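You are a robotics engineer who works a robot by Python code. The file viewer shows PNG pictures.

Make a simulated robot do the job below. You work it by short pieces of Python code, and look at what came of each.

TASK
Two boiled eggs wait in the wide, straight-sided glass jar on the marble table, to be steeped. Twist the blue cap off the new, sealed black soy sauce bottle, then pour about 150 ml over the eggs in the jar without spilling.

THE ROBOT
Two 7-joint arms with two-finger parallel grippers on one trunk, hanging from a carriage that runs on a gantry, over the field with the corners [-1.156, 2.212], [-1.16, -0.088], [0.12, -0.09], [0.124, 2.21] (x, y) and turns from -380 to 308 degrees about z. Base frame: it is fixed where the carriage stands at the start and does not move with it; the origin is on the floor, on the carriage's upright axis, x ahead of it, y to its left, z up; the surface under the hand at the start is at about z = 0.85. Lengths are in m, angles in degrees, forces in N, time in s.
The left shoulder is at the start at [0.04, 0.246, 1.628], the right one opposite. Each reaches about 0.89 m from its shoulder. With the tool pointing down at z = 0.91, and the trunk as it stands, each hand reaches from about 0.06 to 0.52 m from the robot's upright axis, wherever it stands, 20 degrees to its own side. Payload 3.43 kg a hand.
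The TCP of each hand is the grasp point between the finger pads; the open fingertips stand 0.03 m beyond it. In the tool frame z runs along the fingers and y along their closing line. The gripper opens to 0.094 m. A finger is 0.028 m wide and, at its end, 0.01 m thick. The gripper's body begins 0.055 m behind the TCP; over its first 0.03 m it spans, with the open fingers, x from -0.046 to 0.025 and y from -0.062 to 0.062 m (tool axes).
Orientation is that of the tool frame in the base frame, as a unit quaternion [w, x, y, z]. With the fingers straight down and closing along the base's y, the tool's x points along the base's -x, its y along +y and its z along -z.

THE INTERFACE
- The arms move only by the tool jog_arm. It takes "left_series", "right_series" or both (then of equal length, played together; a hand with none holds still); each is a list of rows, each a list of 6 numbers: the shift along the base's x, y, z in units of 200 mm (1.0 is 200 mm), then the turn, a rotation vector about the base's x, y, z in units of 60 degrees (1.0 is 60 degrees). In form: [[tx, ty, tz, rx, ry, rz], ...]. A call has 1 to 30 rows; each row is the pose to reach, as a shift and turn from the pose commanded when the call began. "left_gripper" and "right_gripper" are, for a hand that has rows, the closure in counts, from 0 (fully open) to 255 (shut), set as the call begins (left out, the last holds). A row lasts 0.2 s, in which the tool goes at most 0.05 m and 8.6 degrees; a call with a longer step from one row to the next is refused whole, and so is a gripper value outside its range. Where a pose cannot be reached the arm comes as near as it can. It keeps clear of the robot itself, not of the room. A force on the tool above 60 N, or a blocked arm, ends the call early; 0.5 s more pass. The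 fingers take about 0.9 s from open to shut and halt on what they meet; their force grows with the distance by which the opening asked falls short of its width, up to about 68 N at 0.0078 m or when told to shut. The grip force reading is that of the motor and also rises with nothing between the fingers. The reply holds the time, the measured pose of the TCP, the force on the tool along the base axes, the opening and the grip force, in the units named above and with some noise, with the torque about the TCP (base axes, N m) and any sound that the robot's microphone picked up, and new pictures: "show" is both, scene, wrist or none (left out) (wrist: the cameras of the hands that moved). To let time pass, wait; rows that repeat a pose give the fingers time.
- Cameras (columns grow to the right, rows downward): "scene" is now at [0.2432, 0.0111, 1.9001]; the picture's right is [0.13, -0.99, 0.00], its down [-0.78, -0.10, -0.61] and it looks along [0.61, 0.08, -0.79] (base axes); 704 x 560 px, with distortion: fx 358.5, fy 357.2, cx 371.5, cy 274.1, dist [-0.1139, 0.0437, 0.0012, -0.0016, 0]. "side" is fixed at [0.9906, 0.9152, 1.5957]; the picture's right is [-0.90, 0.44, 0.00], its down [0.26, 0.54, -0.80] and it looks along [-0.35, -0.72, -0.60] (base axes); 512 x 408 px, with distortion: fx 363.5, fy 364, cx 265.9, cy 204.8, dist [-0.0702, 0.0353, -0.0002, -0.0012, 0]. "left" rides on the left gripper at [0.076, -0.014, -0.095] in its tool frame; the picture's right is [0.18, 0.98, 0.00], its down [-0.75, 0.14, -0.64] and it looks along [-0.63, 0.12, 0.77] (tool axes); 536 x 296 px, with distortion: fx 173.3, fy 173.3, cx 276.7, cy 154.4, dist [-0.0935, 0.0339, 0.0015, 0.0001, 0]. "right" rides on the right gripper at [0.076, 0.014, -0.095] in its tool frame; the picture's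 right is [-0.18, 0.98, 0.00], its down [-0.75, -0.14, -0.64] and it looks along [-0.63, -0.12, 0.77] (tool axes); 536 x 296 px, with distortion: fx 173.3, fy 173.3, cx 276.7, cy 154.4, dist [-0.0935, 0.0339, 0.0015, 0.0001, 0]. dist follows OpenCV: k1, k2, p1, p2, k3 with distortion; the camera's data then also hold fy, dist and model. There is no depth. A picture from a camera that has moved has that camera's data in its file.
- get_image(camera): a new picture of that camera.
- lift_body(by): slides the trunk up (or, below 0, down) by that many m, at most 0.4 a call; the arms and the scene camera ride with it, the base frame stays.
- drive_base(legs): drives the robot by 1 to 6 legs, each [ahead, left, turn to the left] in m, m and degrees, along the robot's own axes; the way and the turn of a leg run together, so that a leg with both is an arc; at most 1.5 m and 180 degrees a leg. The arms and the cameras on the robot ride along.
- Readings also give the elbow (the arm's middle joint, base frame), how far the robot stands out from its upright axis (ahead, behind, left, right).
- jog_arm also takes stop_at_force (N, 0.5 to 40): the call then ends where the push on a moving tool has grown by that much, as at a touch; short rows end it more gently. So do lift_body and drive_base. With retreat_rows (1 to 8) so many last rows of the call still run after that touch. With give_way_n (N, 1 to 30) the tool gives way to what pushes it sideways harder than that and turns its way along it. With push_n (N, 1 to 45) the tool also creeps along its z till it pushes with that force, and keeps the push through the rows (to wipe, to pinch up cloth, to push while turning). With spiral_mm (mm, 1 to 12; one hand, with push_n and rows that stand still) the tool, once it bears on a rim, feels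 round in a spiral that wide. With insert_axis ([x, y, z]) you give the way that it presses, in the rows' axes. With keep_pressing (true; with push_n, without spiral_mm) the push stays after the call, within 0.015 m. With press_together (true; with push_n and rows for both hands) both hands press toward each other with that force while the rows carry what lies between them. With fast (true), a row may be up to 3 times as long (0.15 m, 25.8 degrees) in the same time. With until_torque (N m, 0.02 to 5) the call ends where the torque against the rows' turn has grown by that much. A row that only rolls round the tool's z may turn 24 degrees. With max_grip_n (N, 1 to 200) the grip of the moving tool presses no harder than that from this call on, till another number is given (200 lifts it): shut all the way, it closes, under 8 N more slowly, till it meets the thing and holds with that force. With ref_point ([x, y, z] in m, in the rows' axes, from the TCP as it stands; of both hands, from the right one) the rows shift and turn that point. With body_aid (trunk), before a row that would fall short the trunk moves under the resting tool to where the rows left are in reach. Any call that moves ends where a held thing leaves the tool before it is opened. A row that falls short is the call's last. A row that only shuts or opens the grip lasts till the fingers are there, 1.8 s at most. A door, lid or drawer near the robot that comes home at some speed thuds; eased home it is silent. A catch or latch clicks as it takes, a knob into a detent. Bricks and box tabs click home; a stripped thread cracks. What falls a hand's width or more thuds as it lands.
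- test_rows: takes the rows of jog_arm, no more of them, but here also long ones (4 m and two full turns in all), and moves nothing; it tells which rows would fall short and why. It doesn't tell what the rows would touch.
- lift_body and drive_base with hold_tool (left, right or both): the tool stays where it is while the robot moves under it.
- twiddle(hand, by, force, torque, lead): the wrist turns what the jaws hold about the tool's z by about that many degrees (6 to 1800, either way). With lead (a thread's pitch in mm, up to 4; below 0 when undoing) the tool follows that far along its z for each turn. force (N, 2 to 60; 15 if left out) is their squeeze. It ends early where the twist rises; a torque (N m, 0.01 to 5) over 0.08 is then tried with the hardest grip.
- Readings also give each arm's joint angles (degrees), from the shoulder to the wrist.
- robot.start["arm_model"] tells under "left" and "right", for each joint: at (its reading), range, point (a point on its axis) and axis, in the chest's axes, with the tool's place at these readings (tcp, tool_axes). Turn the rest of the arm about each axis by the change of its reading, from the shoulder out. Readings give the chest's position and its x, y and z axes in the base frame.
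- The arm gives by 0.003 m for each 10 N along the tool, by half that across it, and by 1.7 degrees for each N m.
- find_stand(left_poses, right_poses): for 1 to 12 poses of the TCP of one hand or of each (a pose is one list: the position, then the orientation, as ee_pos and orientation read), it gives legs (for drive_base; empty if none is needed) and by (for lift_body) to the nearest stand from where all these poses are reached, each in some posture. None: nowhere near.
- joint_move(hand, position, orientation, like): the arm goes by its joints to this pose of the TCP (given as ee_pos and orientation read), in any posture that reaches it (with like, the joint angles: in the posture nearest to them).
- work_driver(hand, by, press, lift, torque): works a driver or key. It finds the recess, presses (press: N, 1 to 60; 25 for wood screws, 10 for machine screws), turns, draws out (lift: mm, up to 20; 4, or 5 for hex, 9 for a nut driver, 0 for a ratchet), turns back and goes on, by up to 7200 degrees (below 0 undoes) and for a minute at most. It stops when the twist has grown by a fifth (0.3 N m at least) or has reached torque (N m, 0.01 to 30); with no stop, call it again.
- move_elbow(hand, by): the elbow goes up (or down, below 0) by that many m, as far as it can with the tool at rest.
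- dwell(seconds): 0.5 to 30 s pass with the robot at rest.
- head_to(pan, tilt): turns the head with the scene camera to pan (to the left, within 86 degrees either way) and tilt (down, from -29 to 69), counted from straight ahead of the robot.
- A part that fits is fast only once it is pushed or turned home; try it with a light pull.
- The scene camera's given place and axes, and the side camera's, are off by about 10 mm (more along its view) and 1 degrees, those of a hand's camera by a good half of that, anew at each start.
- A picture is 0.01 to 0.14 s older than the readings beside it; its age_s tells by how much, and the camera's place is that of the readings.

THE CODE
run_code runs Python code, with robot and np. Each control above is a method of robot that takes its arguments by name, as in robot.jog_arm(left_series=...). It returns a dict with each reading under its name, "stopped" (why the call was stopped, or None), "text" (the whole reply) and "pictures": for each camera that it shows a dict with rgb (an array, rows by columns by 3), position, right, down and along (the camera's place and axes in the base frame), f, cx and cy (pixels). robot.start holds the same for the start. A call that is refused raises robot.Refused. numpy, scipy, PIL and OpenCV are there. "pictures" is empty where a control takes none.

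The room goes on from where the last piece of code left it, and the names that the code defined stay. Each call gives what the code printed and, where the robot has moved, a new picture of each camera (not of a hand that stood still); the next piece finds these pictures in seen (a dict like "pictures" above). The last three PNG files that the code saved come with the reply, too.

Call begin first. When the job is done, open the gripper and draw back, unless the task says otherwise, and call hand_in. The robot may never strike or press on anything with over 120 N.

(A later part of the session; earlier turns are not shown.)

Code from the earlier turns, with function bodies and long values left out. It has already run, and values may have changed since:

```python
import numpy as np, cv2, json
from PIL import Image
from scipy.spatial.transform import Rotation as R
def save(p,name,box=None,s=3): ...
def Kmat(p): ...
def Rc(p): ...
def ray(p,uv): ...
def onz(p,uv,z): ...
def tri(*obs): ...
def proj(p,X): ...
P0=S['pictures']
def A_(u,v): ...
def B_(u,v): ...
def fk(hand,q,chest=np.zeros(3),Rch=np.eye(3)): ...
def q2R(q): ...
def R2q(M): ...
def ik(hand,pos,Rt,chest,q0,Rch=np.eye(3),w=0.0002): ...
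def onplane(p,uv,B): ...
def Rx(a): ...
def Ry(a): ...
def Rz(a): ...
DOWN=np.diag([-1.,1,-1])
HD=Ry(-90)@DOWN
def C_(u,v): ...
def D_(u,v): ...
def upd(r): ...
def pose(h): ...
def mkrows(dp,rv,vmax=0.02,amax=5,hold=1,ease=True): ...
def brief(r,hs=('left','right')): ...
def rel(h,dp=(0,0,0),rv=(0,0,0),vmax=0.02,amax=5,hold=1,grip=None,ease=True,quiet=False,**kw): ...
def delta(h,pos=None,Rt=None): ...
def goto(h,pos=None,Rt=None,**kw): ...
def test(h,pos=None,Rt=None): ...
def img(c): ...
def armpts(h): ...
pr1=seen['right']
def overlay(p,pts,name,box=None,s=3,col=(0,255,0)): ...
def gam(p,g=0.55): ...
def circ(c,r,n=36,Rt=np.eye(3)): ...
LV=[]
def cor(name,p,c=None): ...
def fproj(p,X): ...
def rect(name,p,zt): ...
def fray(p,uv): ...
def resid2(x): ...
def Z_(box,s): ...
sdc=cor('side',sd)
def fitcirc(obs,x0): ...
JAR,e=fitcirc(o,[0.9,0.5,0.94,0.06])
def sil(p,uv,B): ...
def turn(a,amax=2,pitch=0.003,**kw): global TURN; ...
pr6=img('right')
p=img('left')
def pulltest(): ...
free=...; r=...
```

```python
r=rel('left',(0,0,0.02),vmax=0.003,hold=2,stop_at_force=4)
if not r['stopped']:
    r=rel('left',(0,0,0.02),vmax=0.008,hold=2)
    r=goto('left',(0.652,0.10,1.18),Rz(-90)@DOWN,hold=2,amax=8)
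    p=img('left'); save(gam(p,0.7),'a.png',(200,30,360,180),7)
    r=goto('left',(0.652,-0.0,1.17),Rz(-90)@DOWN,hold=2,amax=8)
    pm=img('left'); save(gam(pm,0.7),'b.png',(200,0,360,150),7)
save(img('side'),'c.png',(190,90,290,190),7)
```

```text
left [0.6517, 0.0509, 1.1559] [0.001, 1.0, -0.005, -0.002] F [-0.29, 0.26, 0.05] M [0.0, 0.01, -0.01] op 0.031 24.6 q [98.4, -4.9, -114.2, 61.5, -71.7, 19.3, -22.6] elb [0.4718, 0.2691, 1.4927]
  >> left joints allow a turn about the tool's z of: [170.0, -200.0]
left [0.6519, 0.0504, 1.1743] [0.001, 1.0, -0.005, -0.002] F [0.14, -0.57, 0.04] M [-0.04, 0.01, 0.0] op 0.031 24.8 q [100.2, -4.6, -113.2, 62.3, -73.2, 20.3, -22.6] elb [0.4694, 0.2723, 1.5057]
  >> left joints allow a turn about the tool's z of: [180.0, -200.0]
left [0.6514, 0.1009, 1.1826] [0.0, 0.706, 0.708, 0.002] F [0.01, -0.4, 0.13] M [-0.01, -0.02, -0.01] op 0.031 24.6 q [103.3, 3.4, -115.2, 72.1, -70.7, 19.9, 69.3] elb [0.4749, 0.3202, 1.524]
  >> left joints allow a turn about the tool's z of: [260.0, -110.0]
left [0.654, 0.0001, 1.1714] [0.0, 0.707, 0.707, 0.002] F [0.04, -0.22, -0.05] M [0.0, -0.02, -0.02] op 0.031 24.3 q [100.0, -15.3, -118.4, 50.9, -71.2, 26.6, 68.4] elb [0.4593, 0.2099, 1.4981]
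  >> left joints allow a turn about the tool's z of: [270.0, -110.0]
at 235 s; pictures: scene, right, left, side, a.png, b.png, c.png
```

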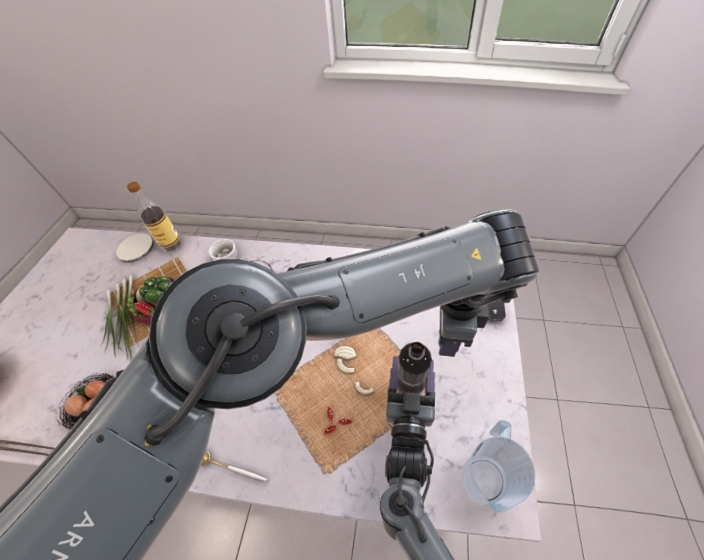

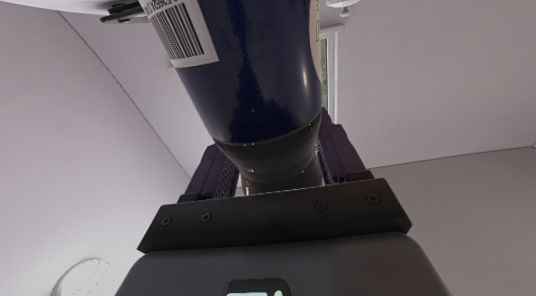

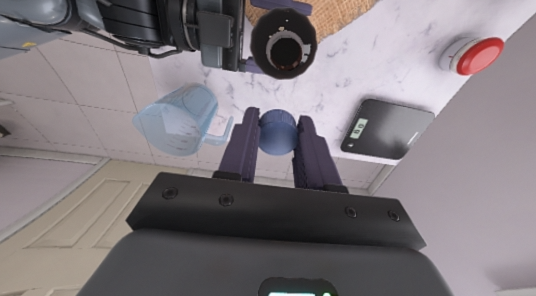

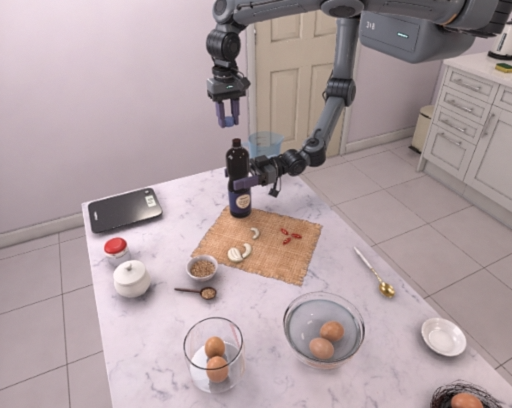

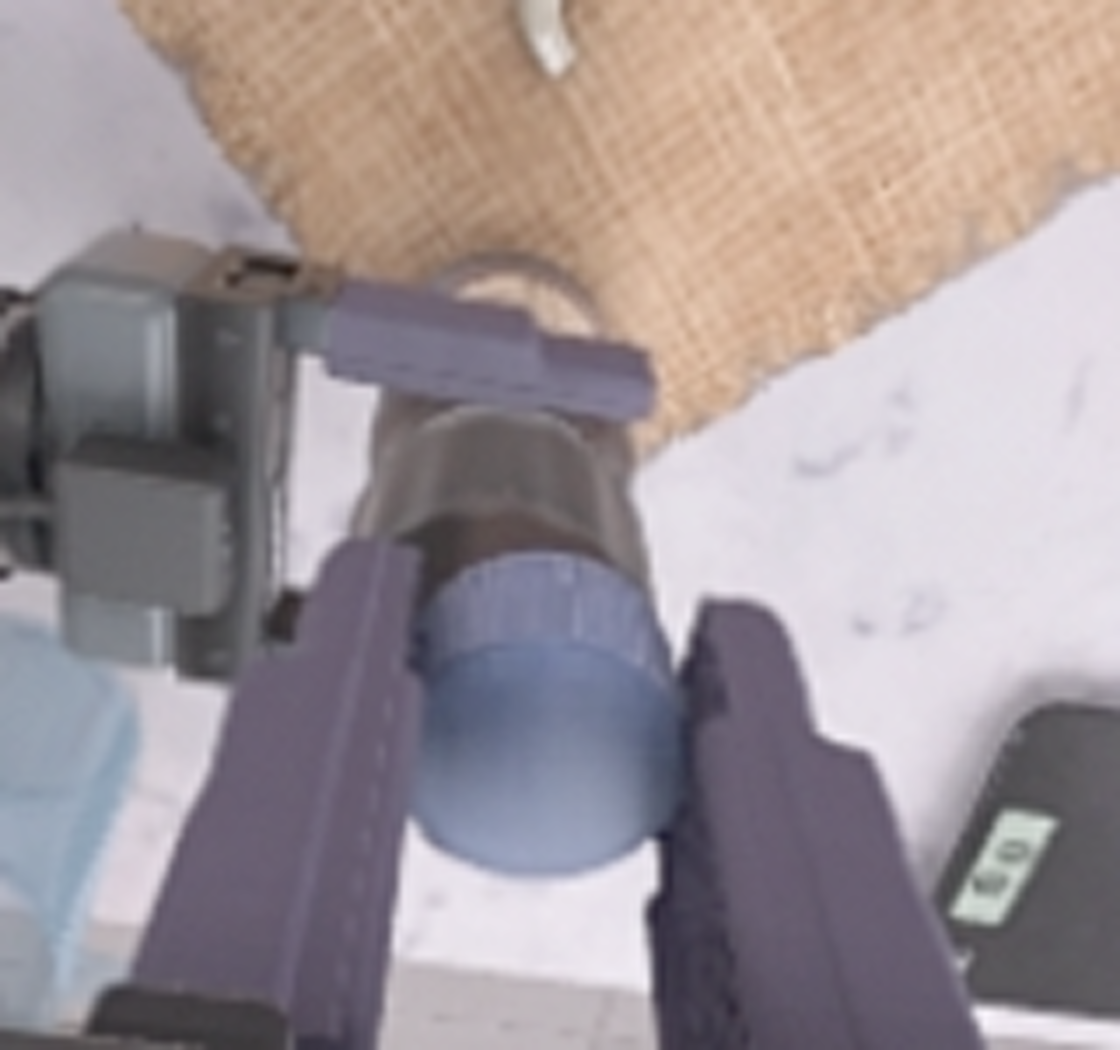

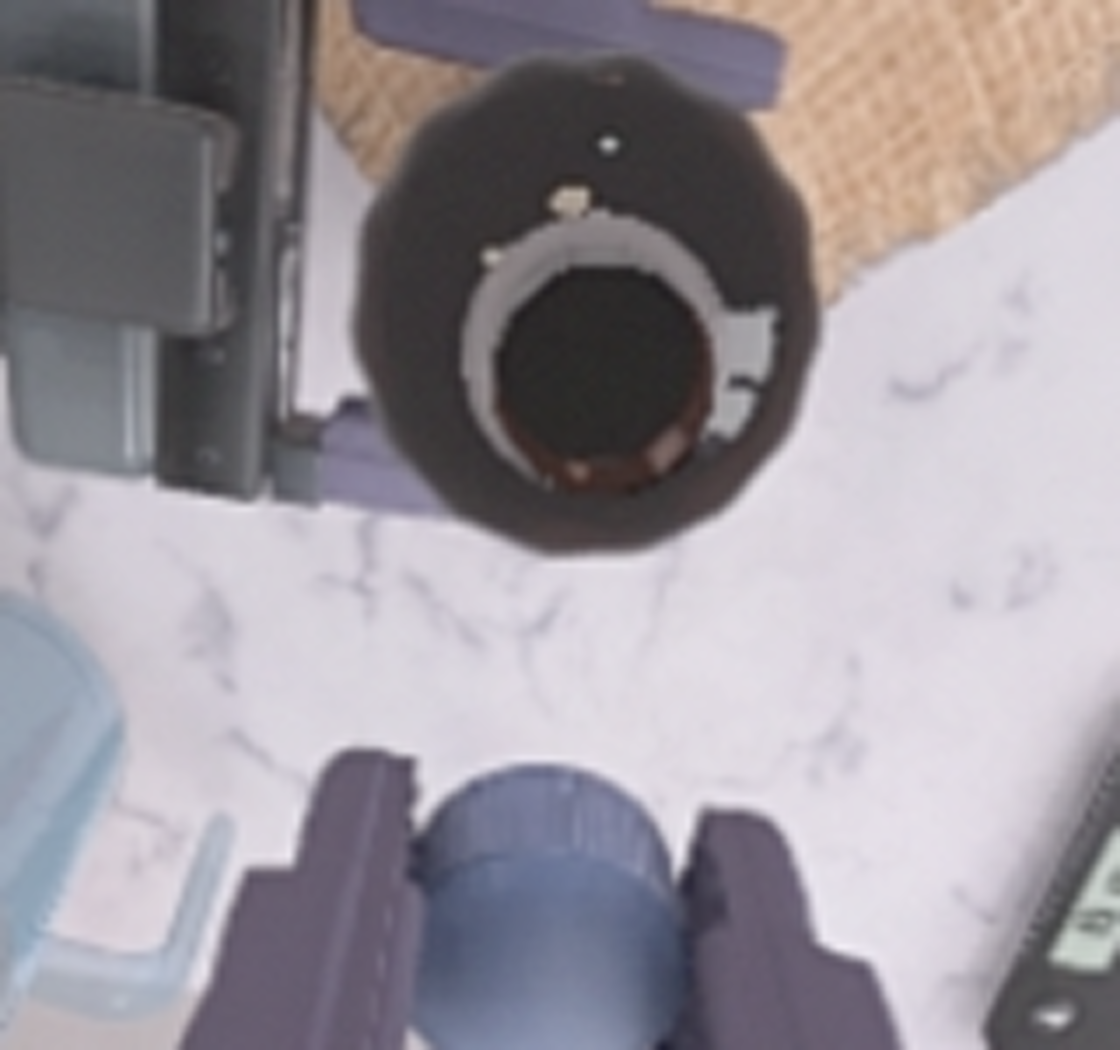

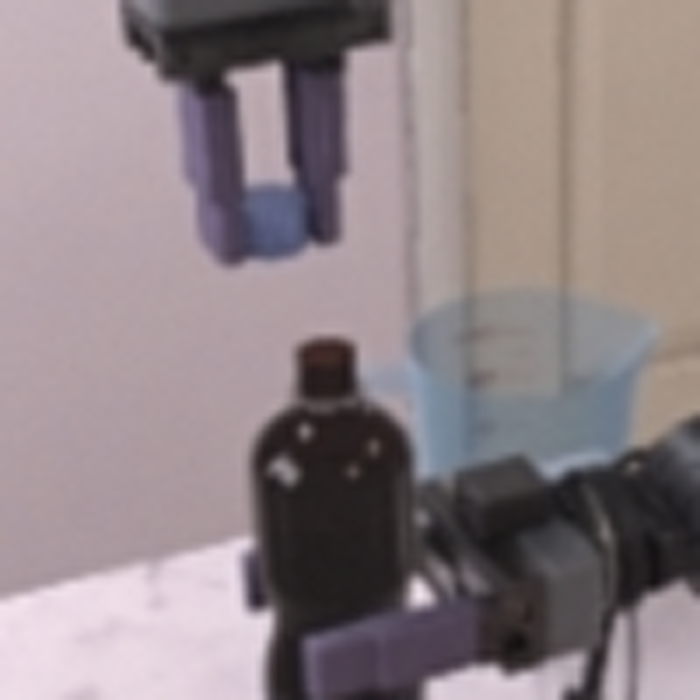

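```python
r=goto('left',(0.63,0.22,1.18),Rz(-90)@DOWN,quiet=True)
test('left',(0.53,0.40,0.90),Rz(-60)@DOWN)
r=goto('left',(0.53,0.40,1.05),Rz(-60)@DOWN,quiet=True)
r=goto('left',(0.53,0.40,0.91),Rz(-60)@DOWN,hold=2)
```

```text
every row is in reach
left [0.5293, 0.3982, 0.909] [0.0, 0.497, 0.868, 0.002] F [0.37, -0.28, -0.59] M [0.01, 0.03, -0.01] op 0.031 24.8 q [74.3, 45.1, -121.6, 87.7, -46.9, -9.5, 72.5] elb [0.3831, 0.5459, 1.374]
  >> left joints allow a turn about the tool's z of: [250.0, -110.0]
at 245 s; pictures: scene, left, side
```

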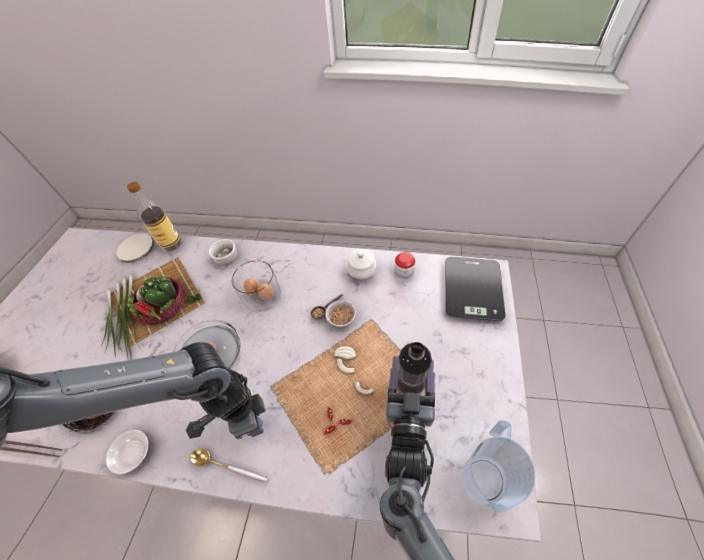

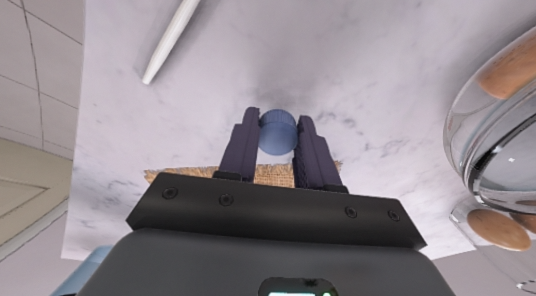

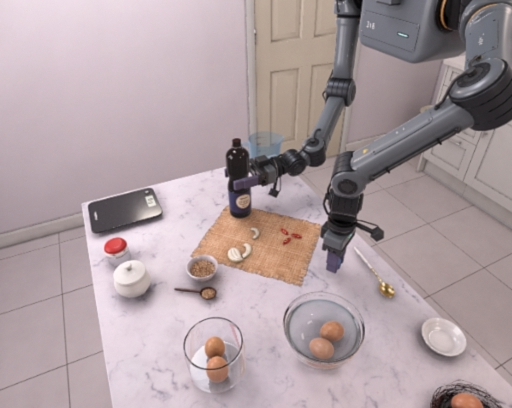

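```python
r=rel('left',(0,0,-0.018),vmax=0.005,stop_at_force=2.5,quiet=True)
if not r['stopped']: r=rel('left',(0,0,-0.014),vmax=0.0008,ease=False,stop_at_force=2.5)
print(r['left_ee_pos'],r['left_force'])
if r['stopped']:
    r=rel('left',grip=110,hold=6)
    r=rel('left',(0,0,0.10),vmax=0.012)
```

```text
STOPPED stopped in row 15 (left hand): the force on the tool changed by as much as was asked; the commanded pose now lies on the row's line, as far along as the tool got
left [0.5293, 0.3986, 0.8813] [0.0, 0.497, 0.868, 0.002] F [-0.5, 0.1, 0.2] M [0.02, -0.01, -0.01] op 0.031 24.2 q [70.5, 42.5, -121.4, 82.5, -44.1, -9.0, 70.8] elb [0.3865, 0.5359, 1.3527]
  >> left joints allow a turn about the tool's z of: [250.0, -120.0]
  >> stopped in row 15 (left hand): the force on the tool changed by as much as was asked; the commanded pose now lies on the row's line, as far along as the tool got
[0.5293, 0.3986, 0.8813] [-0.5, 0.1, 0.2]
left [0.5295, 0.3986, 0.8813] [0.0, 0.497, 0.868, 0.002] F [-0.2, -0.04, -0.11] M [-0.03, 0.0, 0.03] op 0.0532 0.0 q [70.5, 42.5, -121.4, 82.4, -44.1, -9.0, 70.8] elb [0.3865, 0.5359, 1.3527]
  >> left joints allow a turn about the tool's z of: [250.0, -120.0]
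left [0.5288, 0.3994, 0.983] [0.0, 0.497, 0.868, 0.002] F [-0.3, 0.7, 0.3] M [0.02, 0.0, 0.01] op 0.0532 0.0 q [82.7, 51.1, -119.2, 98.6, -56.0, -9.5, 76.2] elb [0.3724, 0.5742, 1.4135]
  >> left joints allow a turn about the tool's z of: [250.0, -100.0]
at 255 s; pictures: scene, left, side
```

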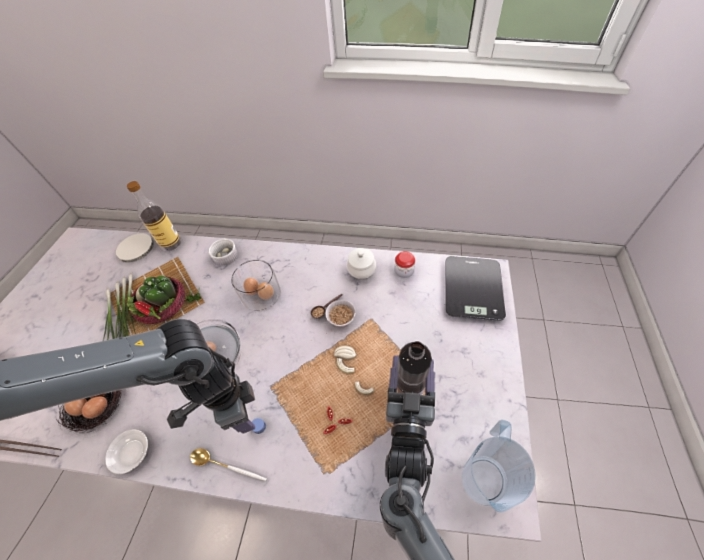

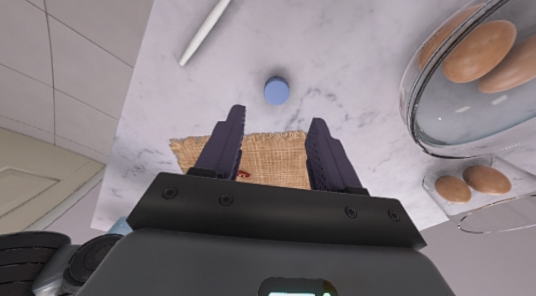

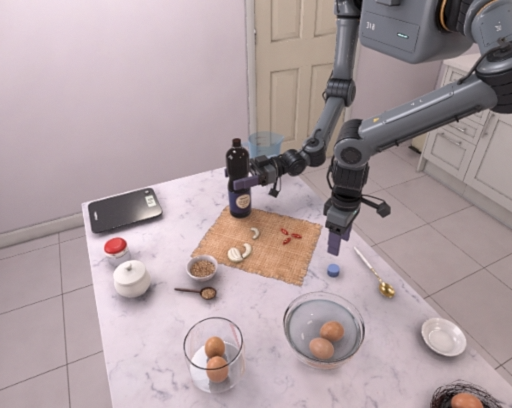

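```python
r=goto('left',(0.60,0.45,1.25),Rz(-60)@DOWN,grip=0,quiet=True)
GRASP=pose('right'); print(GRASP)
r=rel('right',(0,0,0.02),vmax=0.003,hold=3)
r=rel('right',(0,0,0.06),vmax=0.008,hold=3)
r=upd(robot.dwell(seconds=30)); brief(r,('right',))
pr7=img('right')
Image.fromarray(np.hstack([gam(pr6)['rgb'][:200,120:400],gam(pr7)['rgb'][:200,120:400]])).resize((1400,500)).save('a.png')
save(LV[0],'b.png',(120,70,220,135),10)
save(LV[3],'c.png',(320,35,420,120),10)
```

```text
(array([0.6523, 0.0523, 0.991 ]), array([[ 0.0085, -0.0028,  1.    ],
       [ 0.0028,  1.    ,  0.0028],
       [-1.    ,  0.0028,  0.0085]]))
right [0.6505, 0.052, 1.0108] [0.709, 0.001, 0.705, 0.002] F [0.02, 0.3, -8.2] M [0.01, -0.01, 0.01] op 0.0648 39.4 q [1.9, -5.6, -36.9, 71.7, 37.9, 13.0, 5.7] elb [0.1753, -0.1116, 1.125]
  >> right joints allow a turn about the tool's z of: [30.0, -240.0]
right [0.6499, 0.0503, 1.0711] [0.709, 0.0, 0.705, 0.002] F [0.12, -0.12, -7.67] M [-0.01, 0.04, 0.02] op 0.0648 38.7 q [0.0, -3.5, -38.3, 84.9, 38.2, 4.3, -0.2] elb [0.1655, -0.1279, 1.1218]
  >> right joints allow a turn about the tool's z of: [40.0, -200.0]
right [0.65, 0.0504, 1.072] [0.709, 0.0, 0.705, 0.002] F [-0.04, 0.01, -7.85] M [-0.03, 0.03, 0.0] op 0.0648 39.1 q [0.1, -3.5, -38.3, 84.9, 38.1, 4.3, -0.2] elb [0.1655, -0.1279, 1.1218]
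at 296 s; pictures: scene, right, left, side, a.png, b.png, c.png
```

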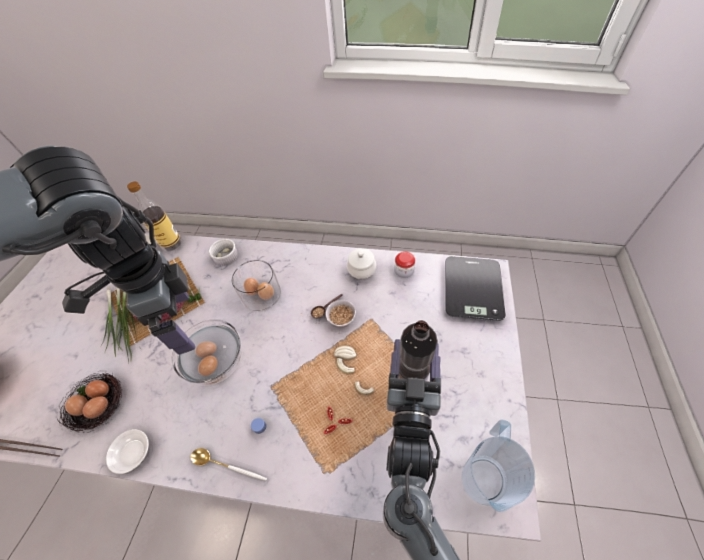

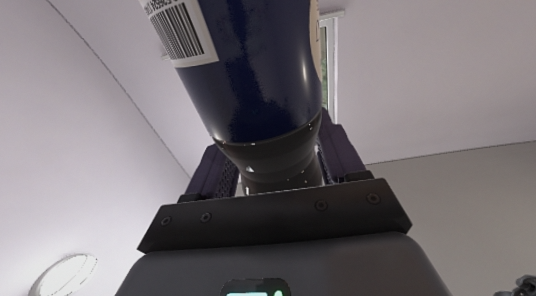

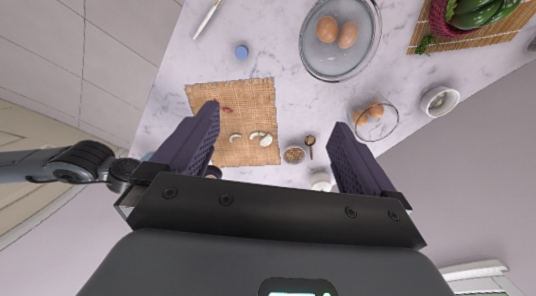

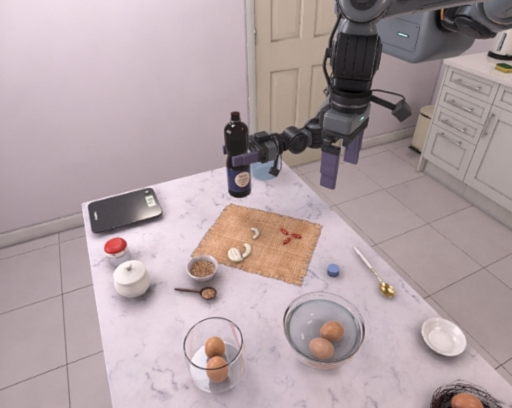

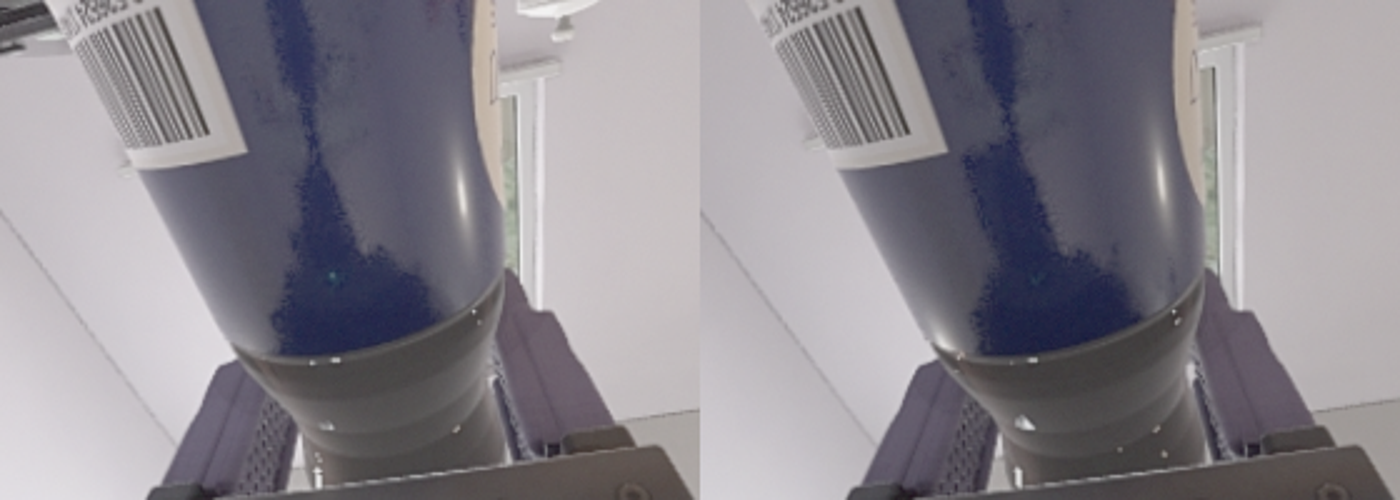

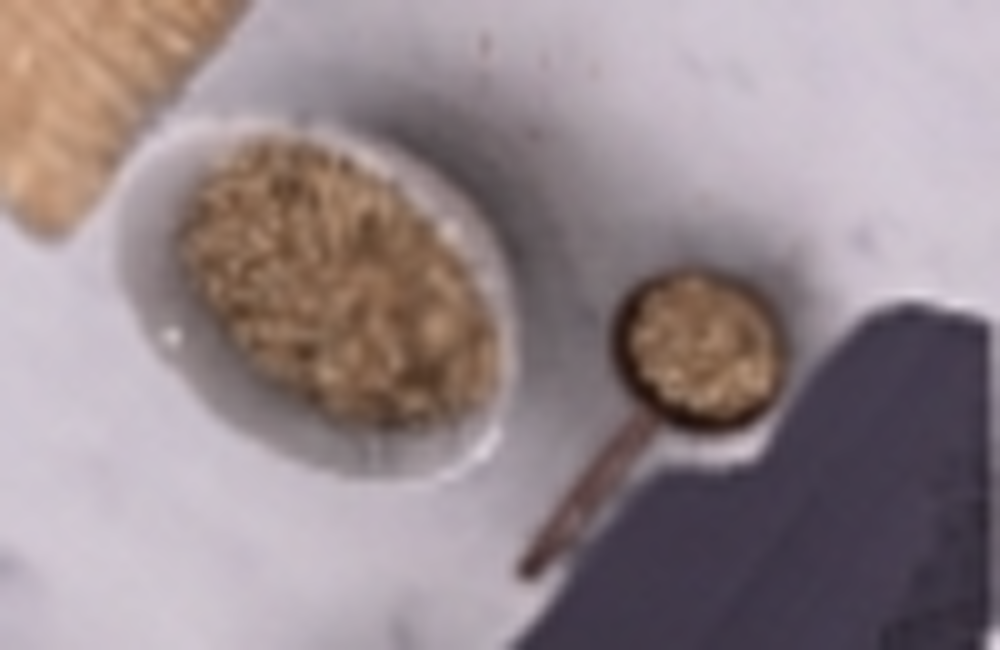

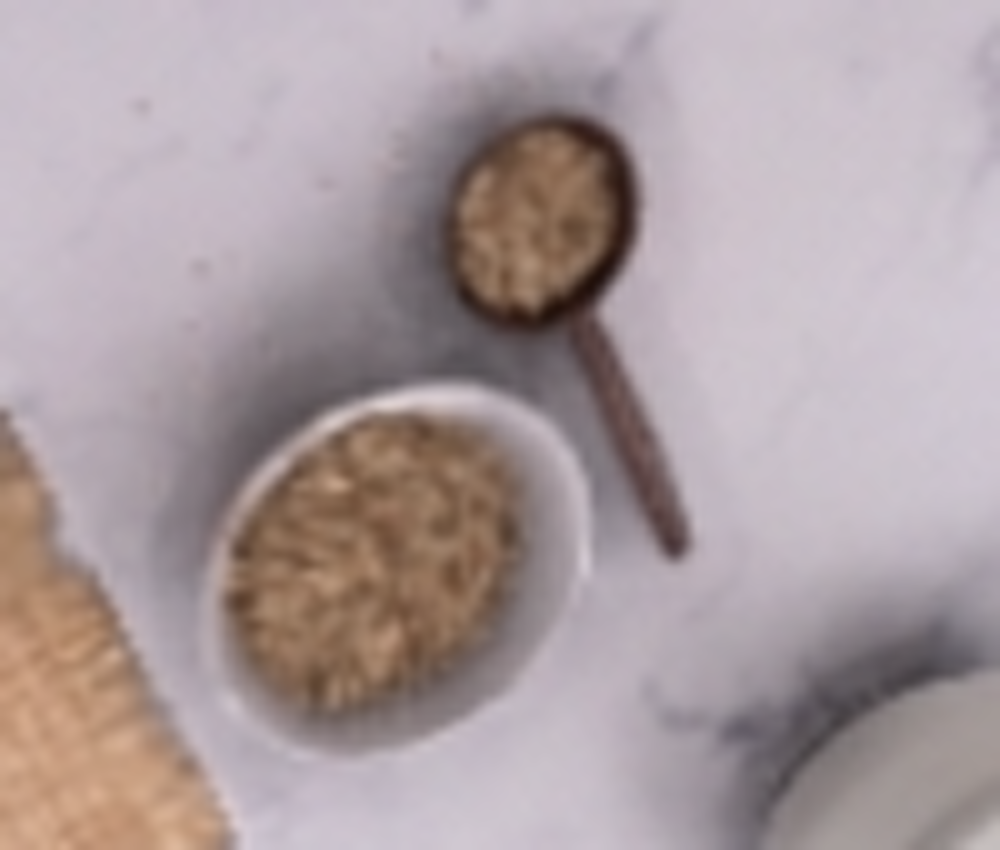

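```python
za=Z_((120,70),10);zb=Z_((320,35),10)
o=[(cor('left',LV[0]),[za(*u) for u in [(115,240),(160,135),(260,115),(420,165),(520,320),(480,460),(390,485),(220,420)]]),
(cor('left',LV[3]),[zb(*u) for u in [(198,620),(250,475),(430,380),(550,420),(592,540),(510,700),(350,762),(235,725)]]),
(sdc,[A_(*u) for u in [(465,632),(525,580),(593,620),(535,682)]])]
print('seed bowl',fitcirc(o,[0.87,0.245,0.89,0.04]))
print('water bowl',fitcirc([(sdc,[A_(*u) for u in [(855,860),(1178,890),(1005,728),(1030,1012),(900,765),(1130,780)]]),(cor('left',P0['left']),[D_(*u) for u in [(860,550),(960,452),(1052,520),(890,480)]])],[0.68,0.56,0.92,0.085]))
PH=np.array([0,0.003,0.107,0.123,0.139,0.155,0.163,0.215,0.224,0.229,0.233,0.239,0.263])
PR=np.array([0.03,0.0345,0.0345,0.031,0.0287,0.032,0.034,0.033,0.0315,0.0265,0.023,0.0135,0.0125])
g=0.001
hh,xx,yy=np.meshgrid(np.arange(0.003+g/2,0.263,g),np.arange(-0.035+g/2,0.035,g),np.arange(-0.035+g/2,0.035,g),indexing='ij')
for wall in (0.0005,0.0015):
    m=np.hypot(xx,yy)<np.interp(hh,PH,PR)-wall; H=hh[m];Y=yy[m]
    print('total',len(H)*1e-3,'levels',{h:round((H<h).sum()*1e-3) for h in (0.15,0.16,0.19,0.2,0.205,0.21)})
    print({t:round((H*np.cos(np.radians(t))-Y*np.sin(np.radians(t))<0.263*np.cos(np.radians(t))-(0.0125-wall)*np.sin(np.radians(t))).sum()*1e-3) for t in (50,55,60,65,68,70,72,74,76,78,80,82,84,86)})
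def stretch(p,lo=5,hi=45):
    q=dict(p); q['rgb']=(np.clip((cv2.GaussianBlur(p['rgb'].astype(np.float32),(0,0),0.7)-lo)/(hi-lo),0,1)*255).astype(np.uint8); return q
overlay(stretch(cor('right',pr1)),np.r_[circ((0.65,0.0515,1.05),0.033),circ((0.65,0.0515,1.06),0.033)],'a.png',(200,0,340,140),7)
overlay(stretch(cor('left',LV[2])),np.r_[circ((0.65,0.0515,1.05),0.032)],'b.png',(20,120,170,230),7)
```

```text
seed bowl (array([0.8465, 0.2514, 0.8826, 0.0426]), np.float64(0.0016614283370571371))
water bowl (array([0.6736, 0.5621, 0.9225, 0.0861]), np.float64(0.001324944609893427))
total 790.032 levels {0.15: 504, 0.16: 535, 0.19: 639, 0.2: 673, 0.205: 690, 0.21: 707}
{50: 778, 55: 770, 60: 757, 65: 740, 68: 725, 70: 713, 72: 699, 74: 683, 76: 659, 78: 625, 80: 577, 82: 512, 84: 439, 86: 362}
total 741.828 levels {0.15: 475, 0.16: 504, 0.19: 602, 0.2: 634, 0.205: 650, 0.21: 665}
{50: 733, 55: 726, 60: 716, 65: 700, 68: 687, 70: 677, 72: 665, 74: 650, 76: 630, 78: 601, 80: 558, 82: 498, 84: 428, 86: 355}
at 296 s; pictures: a.png, b.png
```

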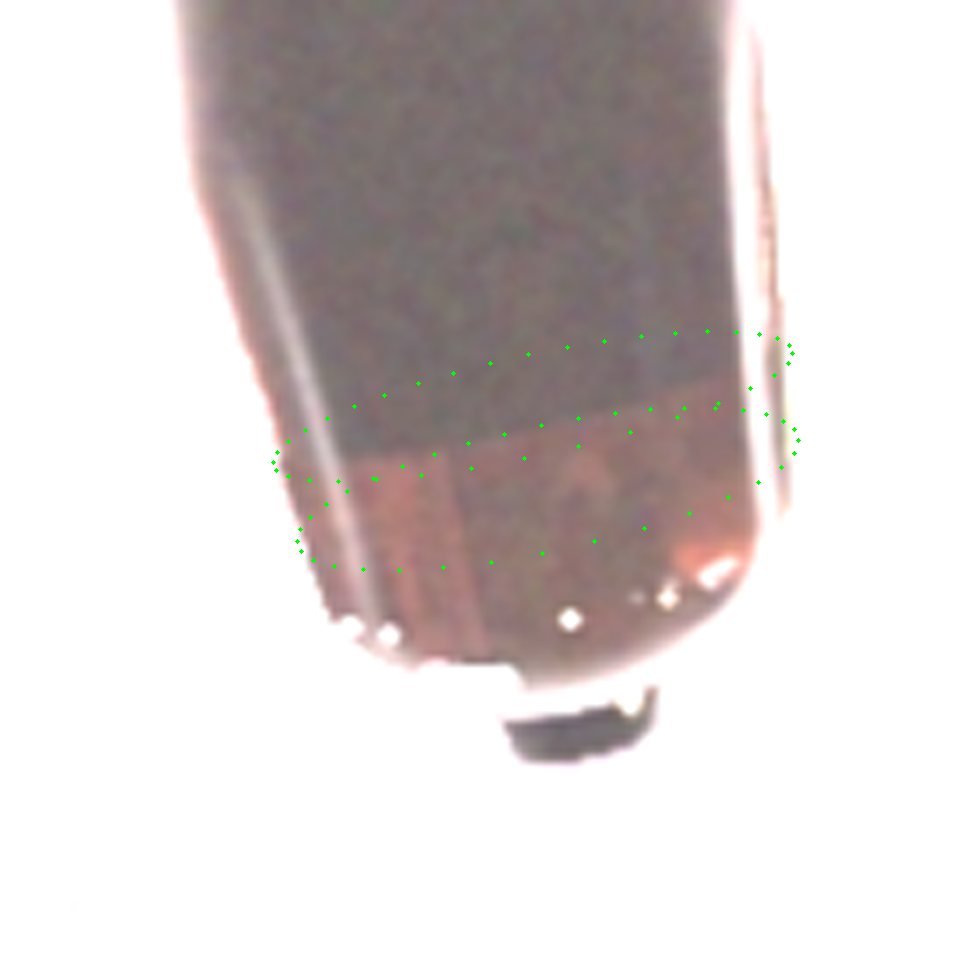

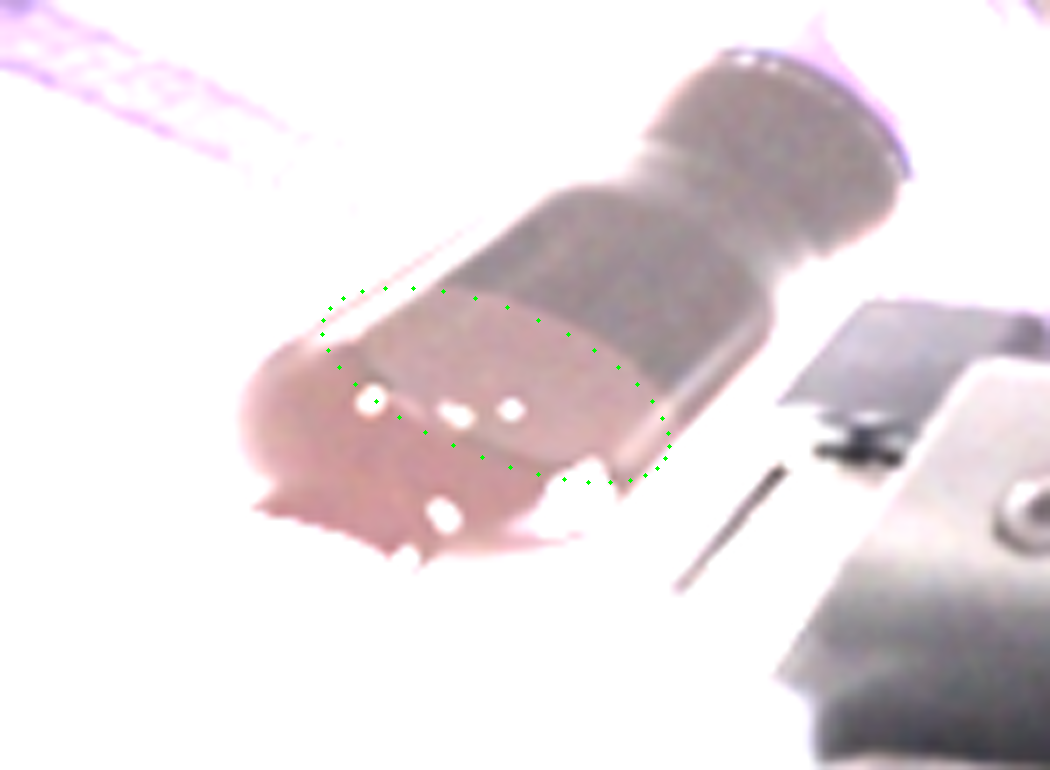

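```python
r=upd(robot.dwell(seconds=30)); W=[r['right_mean force'][2]]; print(W)
r=goto('right',(0.68,0.08,1.13),HD,vmax=0.01)
r=upd(robot.lift_body(by=-0.14,hold_tool='right')); brief(r); print(r['chest position'])
if not r['stopped']:
    r=upd(robot.drive_base(legs=[[0.01,0.25,0]])); brief(r); print(r['robot x, y, heading'],r['chest position'])
```

```text
[-7.84]
right [0.6806, 0.0805, 1.1308] [0.708, 0.003, 0.706, -0.001] F [0.4, 1.0, -7.6] M [0.01, 0.0, -0.02] op 0.0649 39.0 q [4.9, -8.4, -38.7, 86.8, 39.5, -2.1, -6.3] elb [0.1928, -0.0954, 1.1314]
  >> right joints allow a turn about the tool's z of: [0.0, -200.0]
left [0.5989, 0.4482, 1.178] [0.0, 0.501, 0.866, 0.001] F [0.5, 0.1, 0.2] M [0.01, -0.02, -0.01] op 0.0939 0.0 q [122.4, 51.7, -127.1, 97.5, -76.9, 17.7, 71.4] elb [0.3429, 0.5761, 1.496]
right [0.6811, 0.0804, 1.1312] [0.708, 0.003, 0.706, -0.001] F [0.6, 0.8, -7.9] M [0.02, -0.01, -0.01] op 0.0649 39.7 q [6.5, -8.8, -40.0, 96.6, 41.9, -11.1, -13.2] elb [0.2007, -0.0961, 1.0644]
  >> right hand out of reach, approached as far as the arm can: row 1
[0.0985, 0.08, 1.3885]
left [0.611, 0.696, 1.179] [-0.001, 0.503, 0.864, 0.001] F [-0.1, 0.1, -0.1] M [-0.03, 0.02, -0.02] op 0.0939 0.0 q [122.3, 51.7, -127.1, 97.5, -76.9, 17.7, 71.4] elb [0.3576, 0.826, 1.4949]
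right [0.6905, 0.3285, 1.1317] [0.708, 0.004, 0.707, -0.004] F [-0.3, -0.1, -8.8] M [0.0, 0.0, 0.03] op 0.0649 39.3 q [6.5, -8.8, -40.1, 96.6, 41.9, -11.2, -13.4] elb [0.2105, 0.1557, 1.0632]
[0.1096, 0.3297, -0.4] [0.1105, 0.3308, 1.3892]
at 333 s; pictures: scene, right, left, side
```

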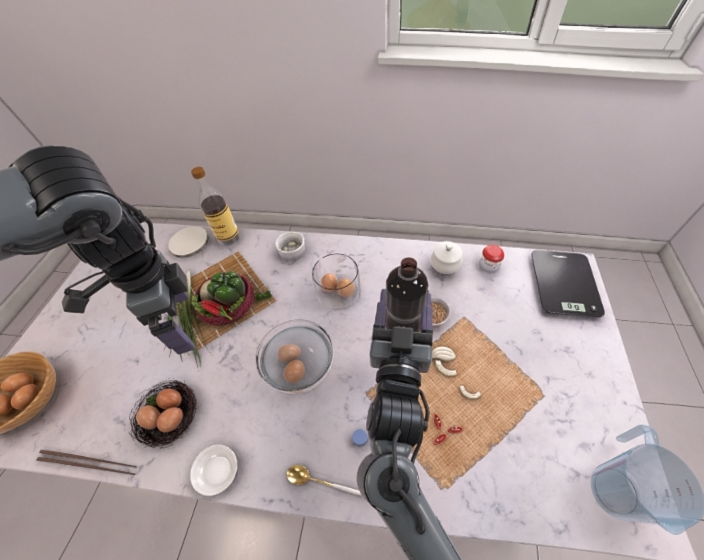

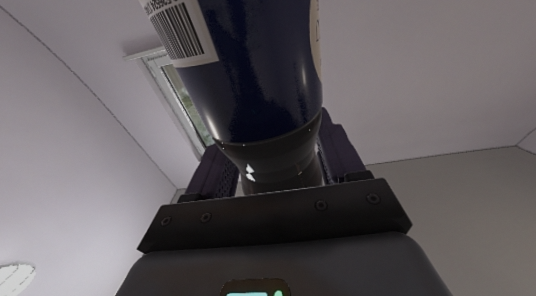

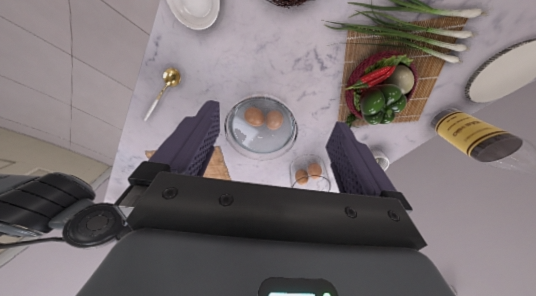

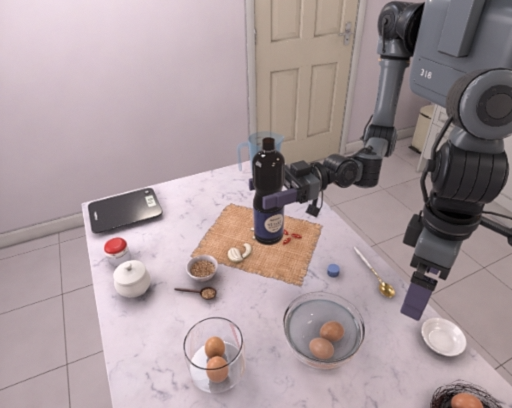

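```python
r=upd(robot.drive_base(legs=[[0.005,0.19,0]],hold_tool='right')); brief(r); print(r['robot x, y, heading'],r['chest position'])
r=goto('right',(0.86,0.36,1.16),HD,vmax=0.012)
r=upd(robot.lift_body(by=-0.07)); brief(r); print(r['chest position'])
ps=cor('scene',img('scene'))
overlay(ps,circ(JAR[:3],JAR[3],24),'a.png',(340,170,560,370),5)
```

```text
left [0.6171, 0.8832, 1.1783] [-0.002, 0.503, 0.864, 0.0] F [-0.2, -0.6, -0.6] M [-0.01, -0.02, -0.03] op 0.0939 0.0 q [122.3, 51.7, -127.1, 97.5, -76.8, 17.7, 71.4] elb [0.3645, 1.0145, 1.4948]
right [0.6901, 0.3264, 1.1303] [0.707, 0.003, 0.707, -0.003] F [0.6, -0.6, -8.9] M [0.01, 0.0, 0.01] op 0.0649 39.9 q [-0.9, 14.5, -24.4, 112.9, 26.5, -19.7, 4.5] elb [0.1772, 0.2013, 1.0574]
[0.1187, 0.5167, -0.6] [0.1152, 0.5175, 1.3887]
right [0.8607, 0.3619, 1.1573] [0.708, 0.0, 0.707, -0.001] F [0.1, 0.4, -7.2] M [-0.05, 0.04, 0.01] op 0.0649 39.8 q [26.7, 4.1, -22.9, 80.3, 19.2, -17.4, 8.1] elb [0.3335, 0.2607, 1.098]
  >> right joints allow a turn about the tool's z of: [70.0, -290.0]
left [0.6173, 0.8861, 1.1096] [-0.001, 0.503, 0.864, 0.001] F [0.6, 0.5, -1.1] M [0.01, 0.0, 0.0] op 0.0939 0.0 q [122.3, 51.7, -127.0, 97.4, -77.0, 17.7, 71.3] elb [0.3645, 1.0121, 1.4251]
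right [0.8609, 0.3604, 1.0892] [0.707, 0.001, 0.707, -0.001] F [0.0, 0.7, -8.2] M [0.03, -0.01, -0.02] op 0.0649 39.3 q [26.9, 4.6, -23.5, 80.4, 19.6, -17.7, 8.8] elb [0.3313, 0.2555, 1.0307]
[0.1155, 0.5196, 1.3176]
at 343 s; pictures: scene, right, left, side, a.png
```

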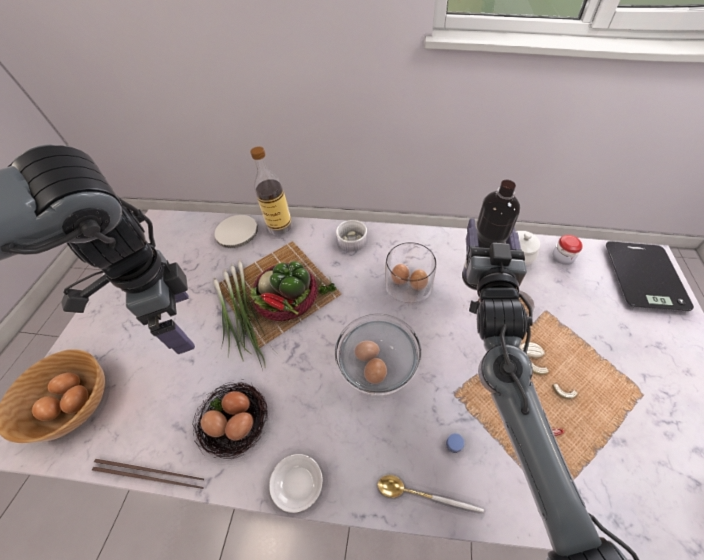

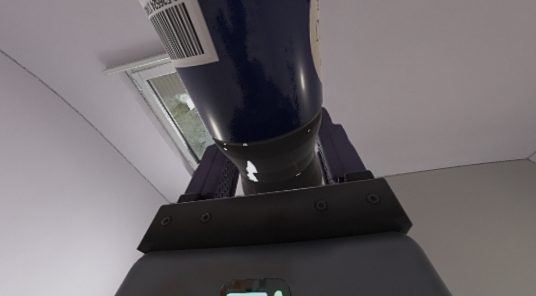

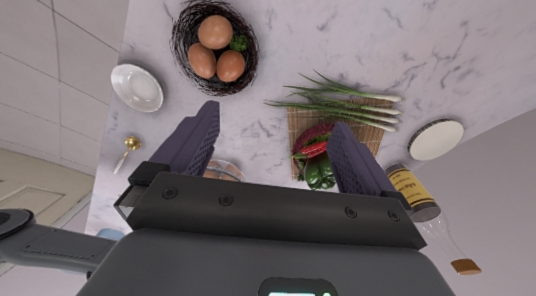

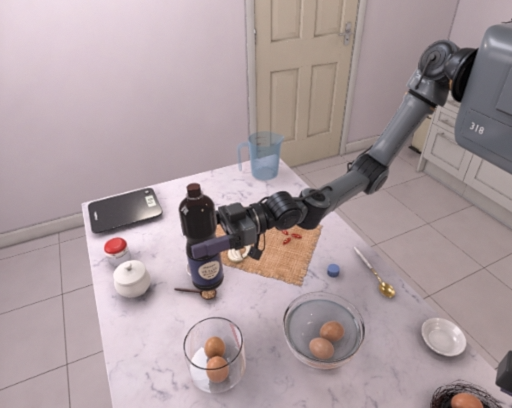

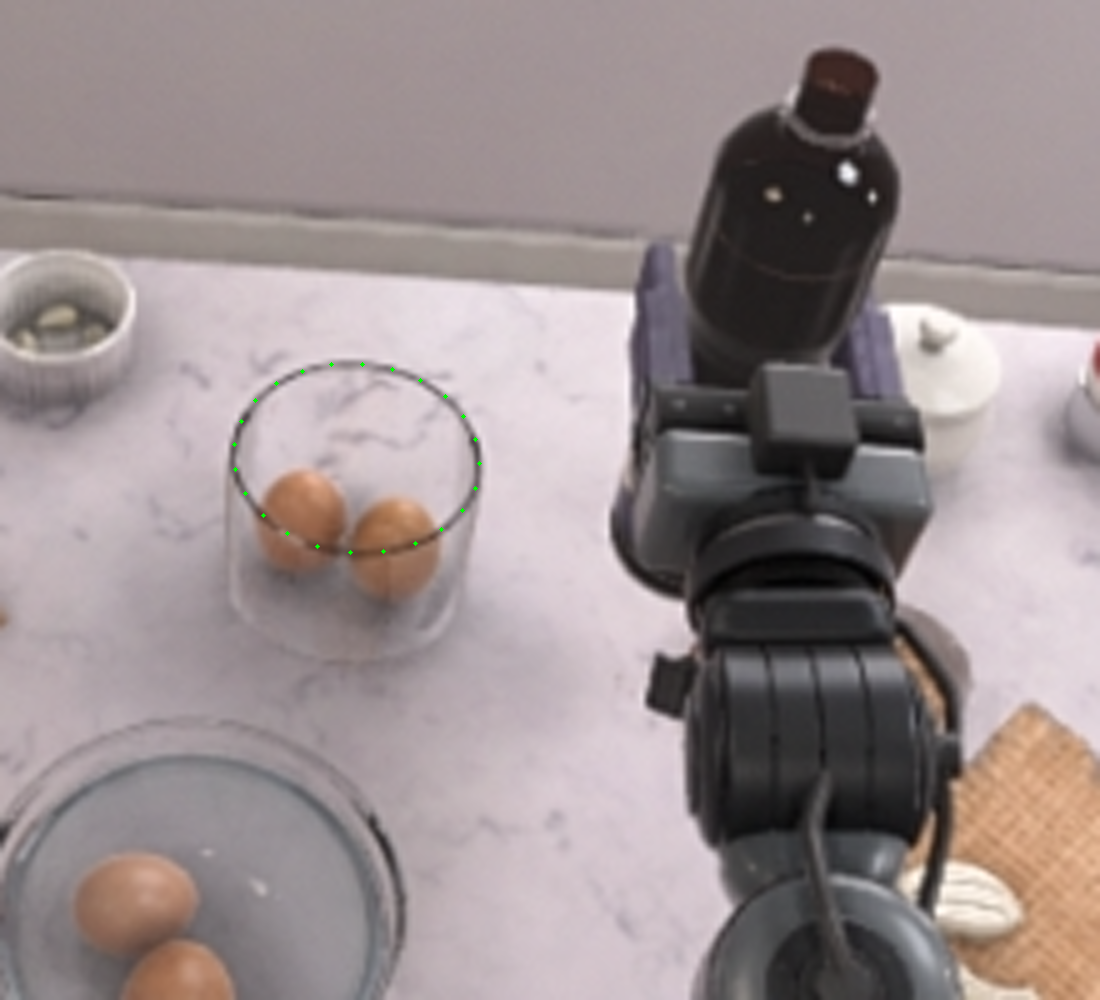

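```python
psd=cor('side',img('side'))
save(psd,'b.png',(170,170,230,230),12)
X,e=tri((ps,Z_((340,170),5)(840,72)),(psd,(193.5,187.0)))
p,M=pose('right'); print(X,e,M.T@(X-p))
LIP=np.array([-0.124,0.0125,0.0])
def tp(th,lip): 
    Rt=Rx(-th)@HD; return np.array(lip)-Rt@LIP,Rt
def lipnow():
    p,M=pose('right'); return (p+M@LIP).round(4),round(float(np.degrees(np.arccos(-M[2,0]))),2)
TH=[0,30,50,60,70,74,78,90]; LY=[0.375,0.44,0.475,0.487,0.492,0.492,0.492,0.492]; LZ=[1.213,1.18,1.11,1.068,1.02,1.002,0.992,0.988]
def lipat(th): return np.array([0.901,np.interp(th,TH,LY),np.interp(th,TH,LZ)])
aa=np.linspace(0,2*np.pi,48,endpoint=False); hs=np.linspace(0,0.263,100)
BP=np.array([[0.139-h,np.interp(h,PH,PR)*np.cos(a),np.interp(h,PH,PR)*np.sin(a)] for h in hs for a in aa])
rim=circ(JAR[:3],JAR[3]+0.002,72)
for th in (0,15,30,40,50,60,65,70,74,78,82,86):
    p_,M_=tp(th,lipat(th)); Wp=p_+BP@M_.T
    print(th,p_,'low',Wp[:,2].min().round(3),'rim gap',np.linalg.norm(Wp[:,None]-rim[None],axis=2).min().round(3))
p,M=pose('right')
rows=[]
for th in np.linspace(0,88,23):
    p_,M_=tp(th,lipat(th)); rows.append([float(v) for v in np.r_[(p_-p)/0.2,np.degrees(R.from_matrix(M_@M.T).as_rotvec())/60]])
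print(robot.test_rows(right_series=rows)['text'])
for pos,Rt in [((0.75,0.62,1.10),Rz(-40)@Ry(-35)@DOWN)]:
    test('left',pos,Rt)
    pp=dict(seen['left']); Mc=Rt@pose('left')[1].T; pp['position']=np.array(pos)+Mc@(pp['position']-pose('left')[0])
    for k in ('right','down','along'): pp[k]=Mc@pp[k]
    print(pp['position'],proj(pp,[[0.901,0.492,0.99],[0.902,0.508,0.86],[0.9,0.44,1.0]]))
```

```text
[0.8609 0.362  1.2116] [0.0004, 0.0004] [-0.1224  0.0016 -0.    ]
0 [0.901  0.3625 1.089 ] low 0.95 rim gap 0.054
15 [0.901  0.3633 1.08  ] low 0.938 rim gap 0.084
30 [0.901  0.3672 1.0789] low 0.943 rim gap 0.104
40 [0.901  0.3682 1.058 ] low 0.932 rim gap 0.101
50 [0.901  0.372  1.0399] low 0.926 rim gap 0.093
60 [0.901  0.3734 1.0168] low 0.919 rim gap 0.067
65 [0.901  0.3718 1.0029] low 0.915 rim gap 0.052
70 [0.901  0.3712 0.9893] low 0.911 rim gap 0.036
74 [0.901  0.3694 0.9798] low 0.91 rim gap 0.023
78 [0.901  0.3681 0.9784] low 0.917 rim gap 0.017
82 [0.901  0.3675 0.9858] low 0.933 rim gap 0.02
86 [0.901  0.3674 0.9932] low 0.949 rim gap 0.022
every row is in reach
every row is in reach
[0.6494 0.6836 1.134 ] [[267.6645 125.1821]
 [281.2037  70.393 ]
 [246.6929 132.7753]]
at 343 s; pictures: scene, side, b.png
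```

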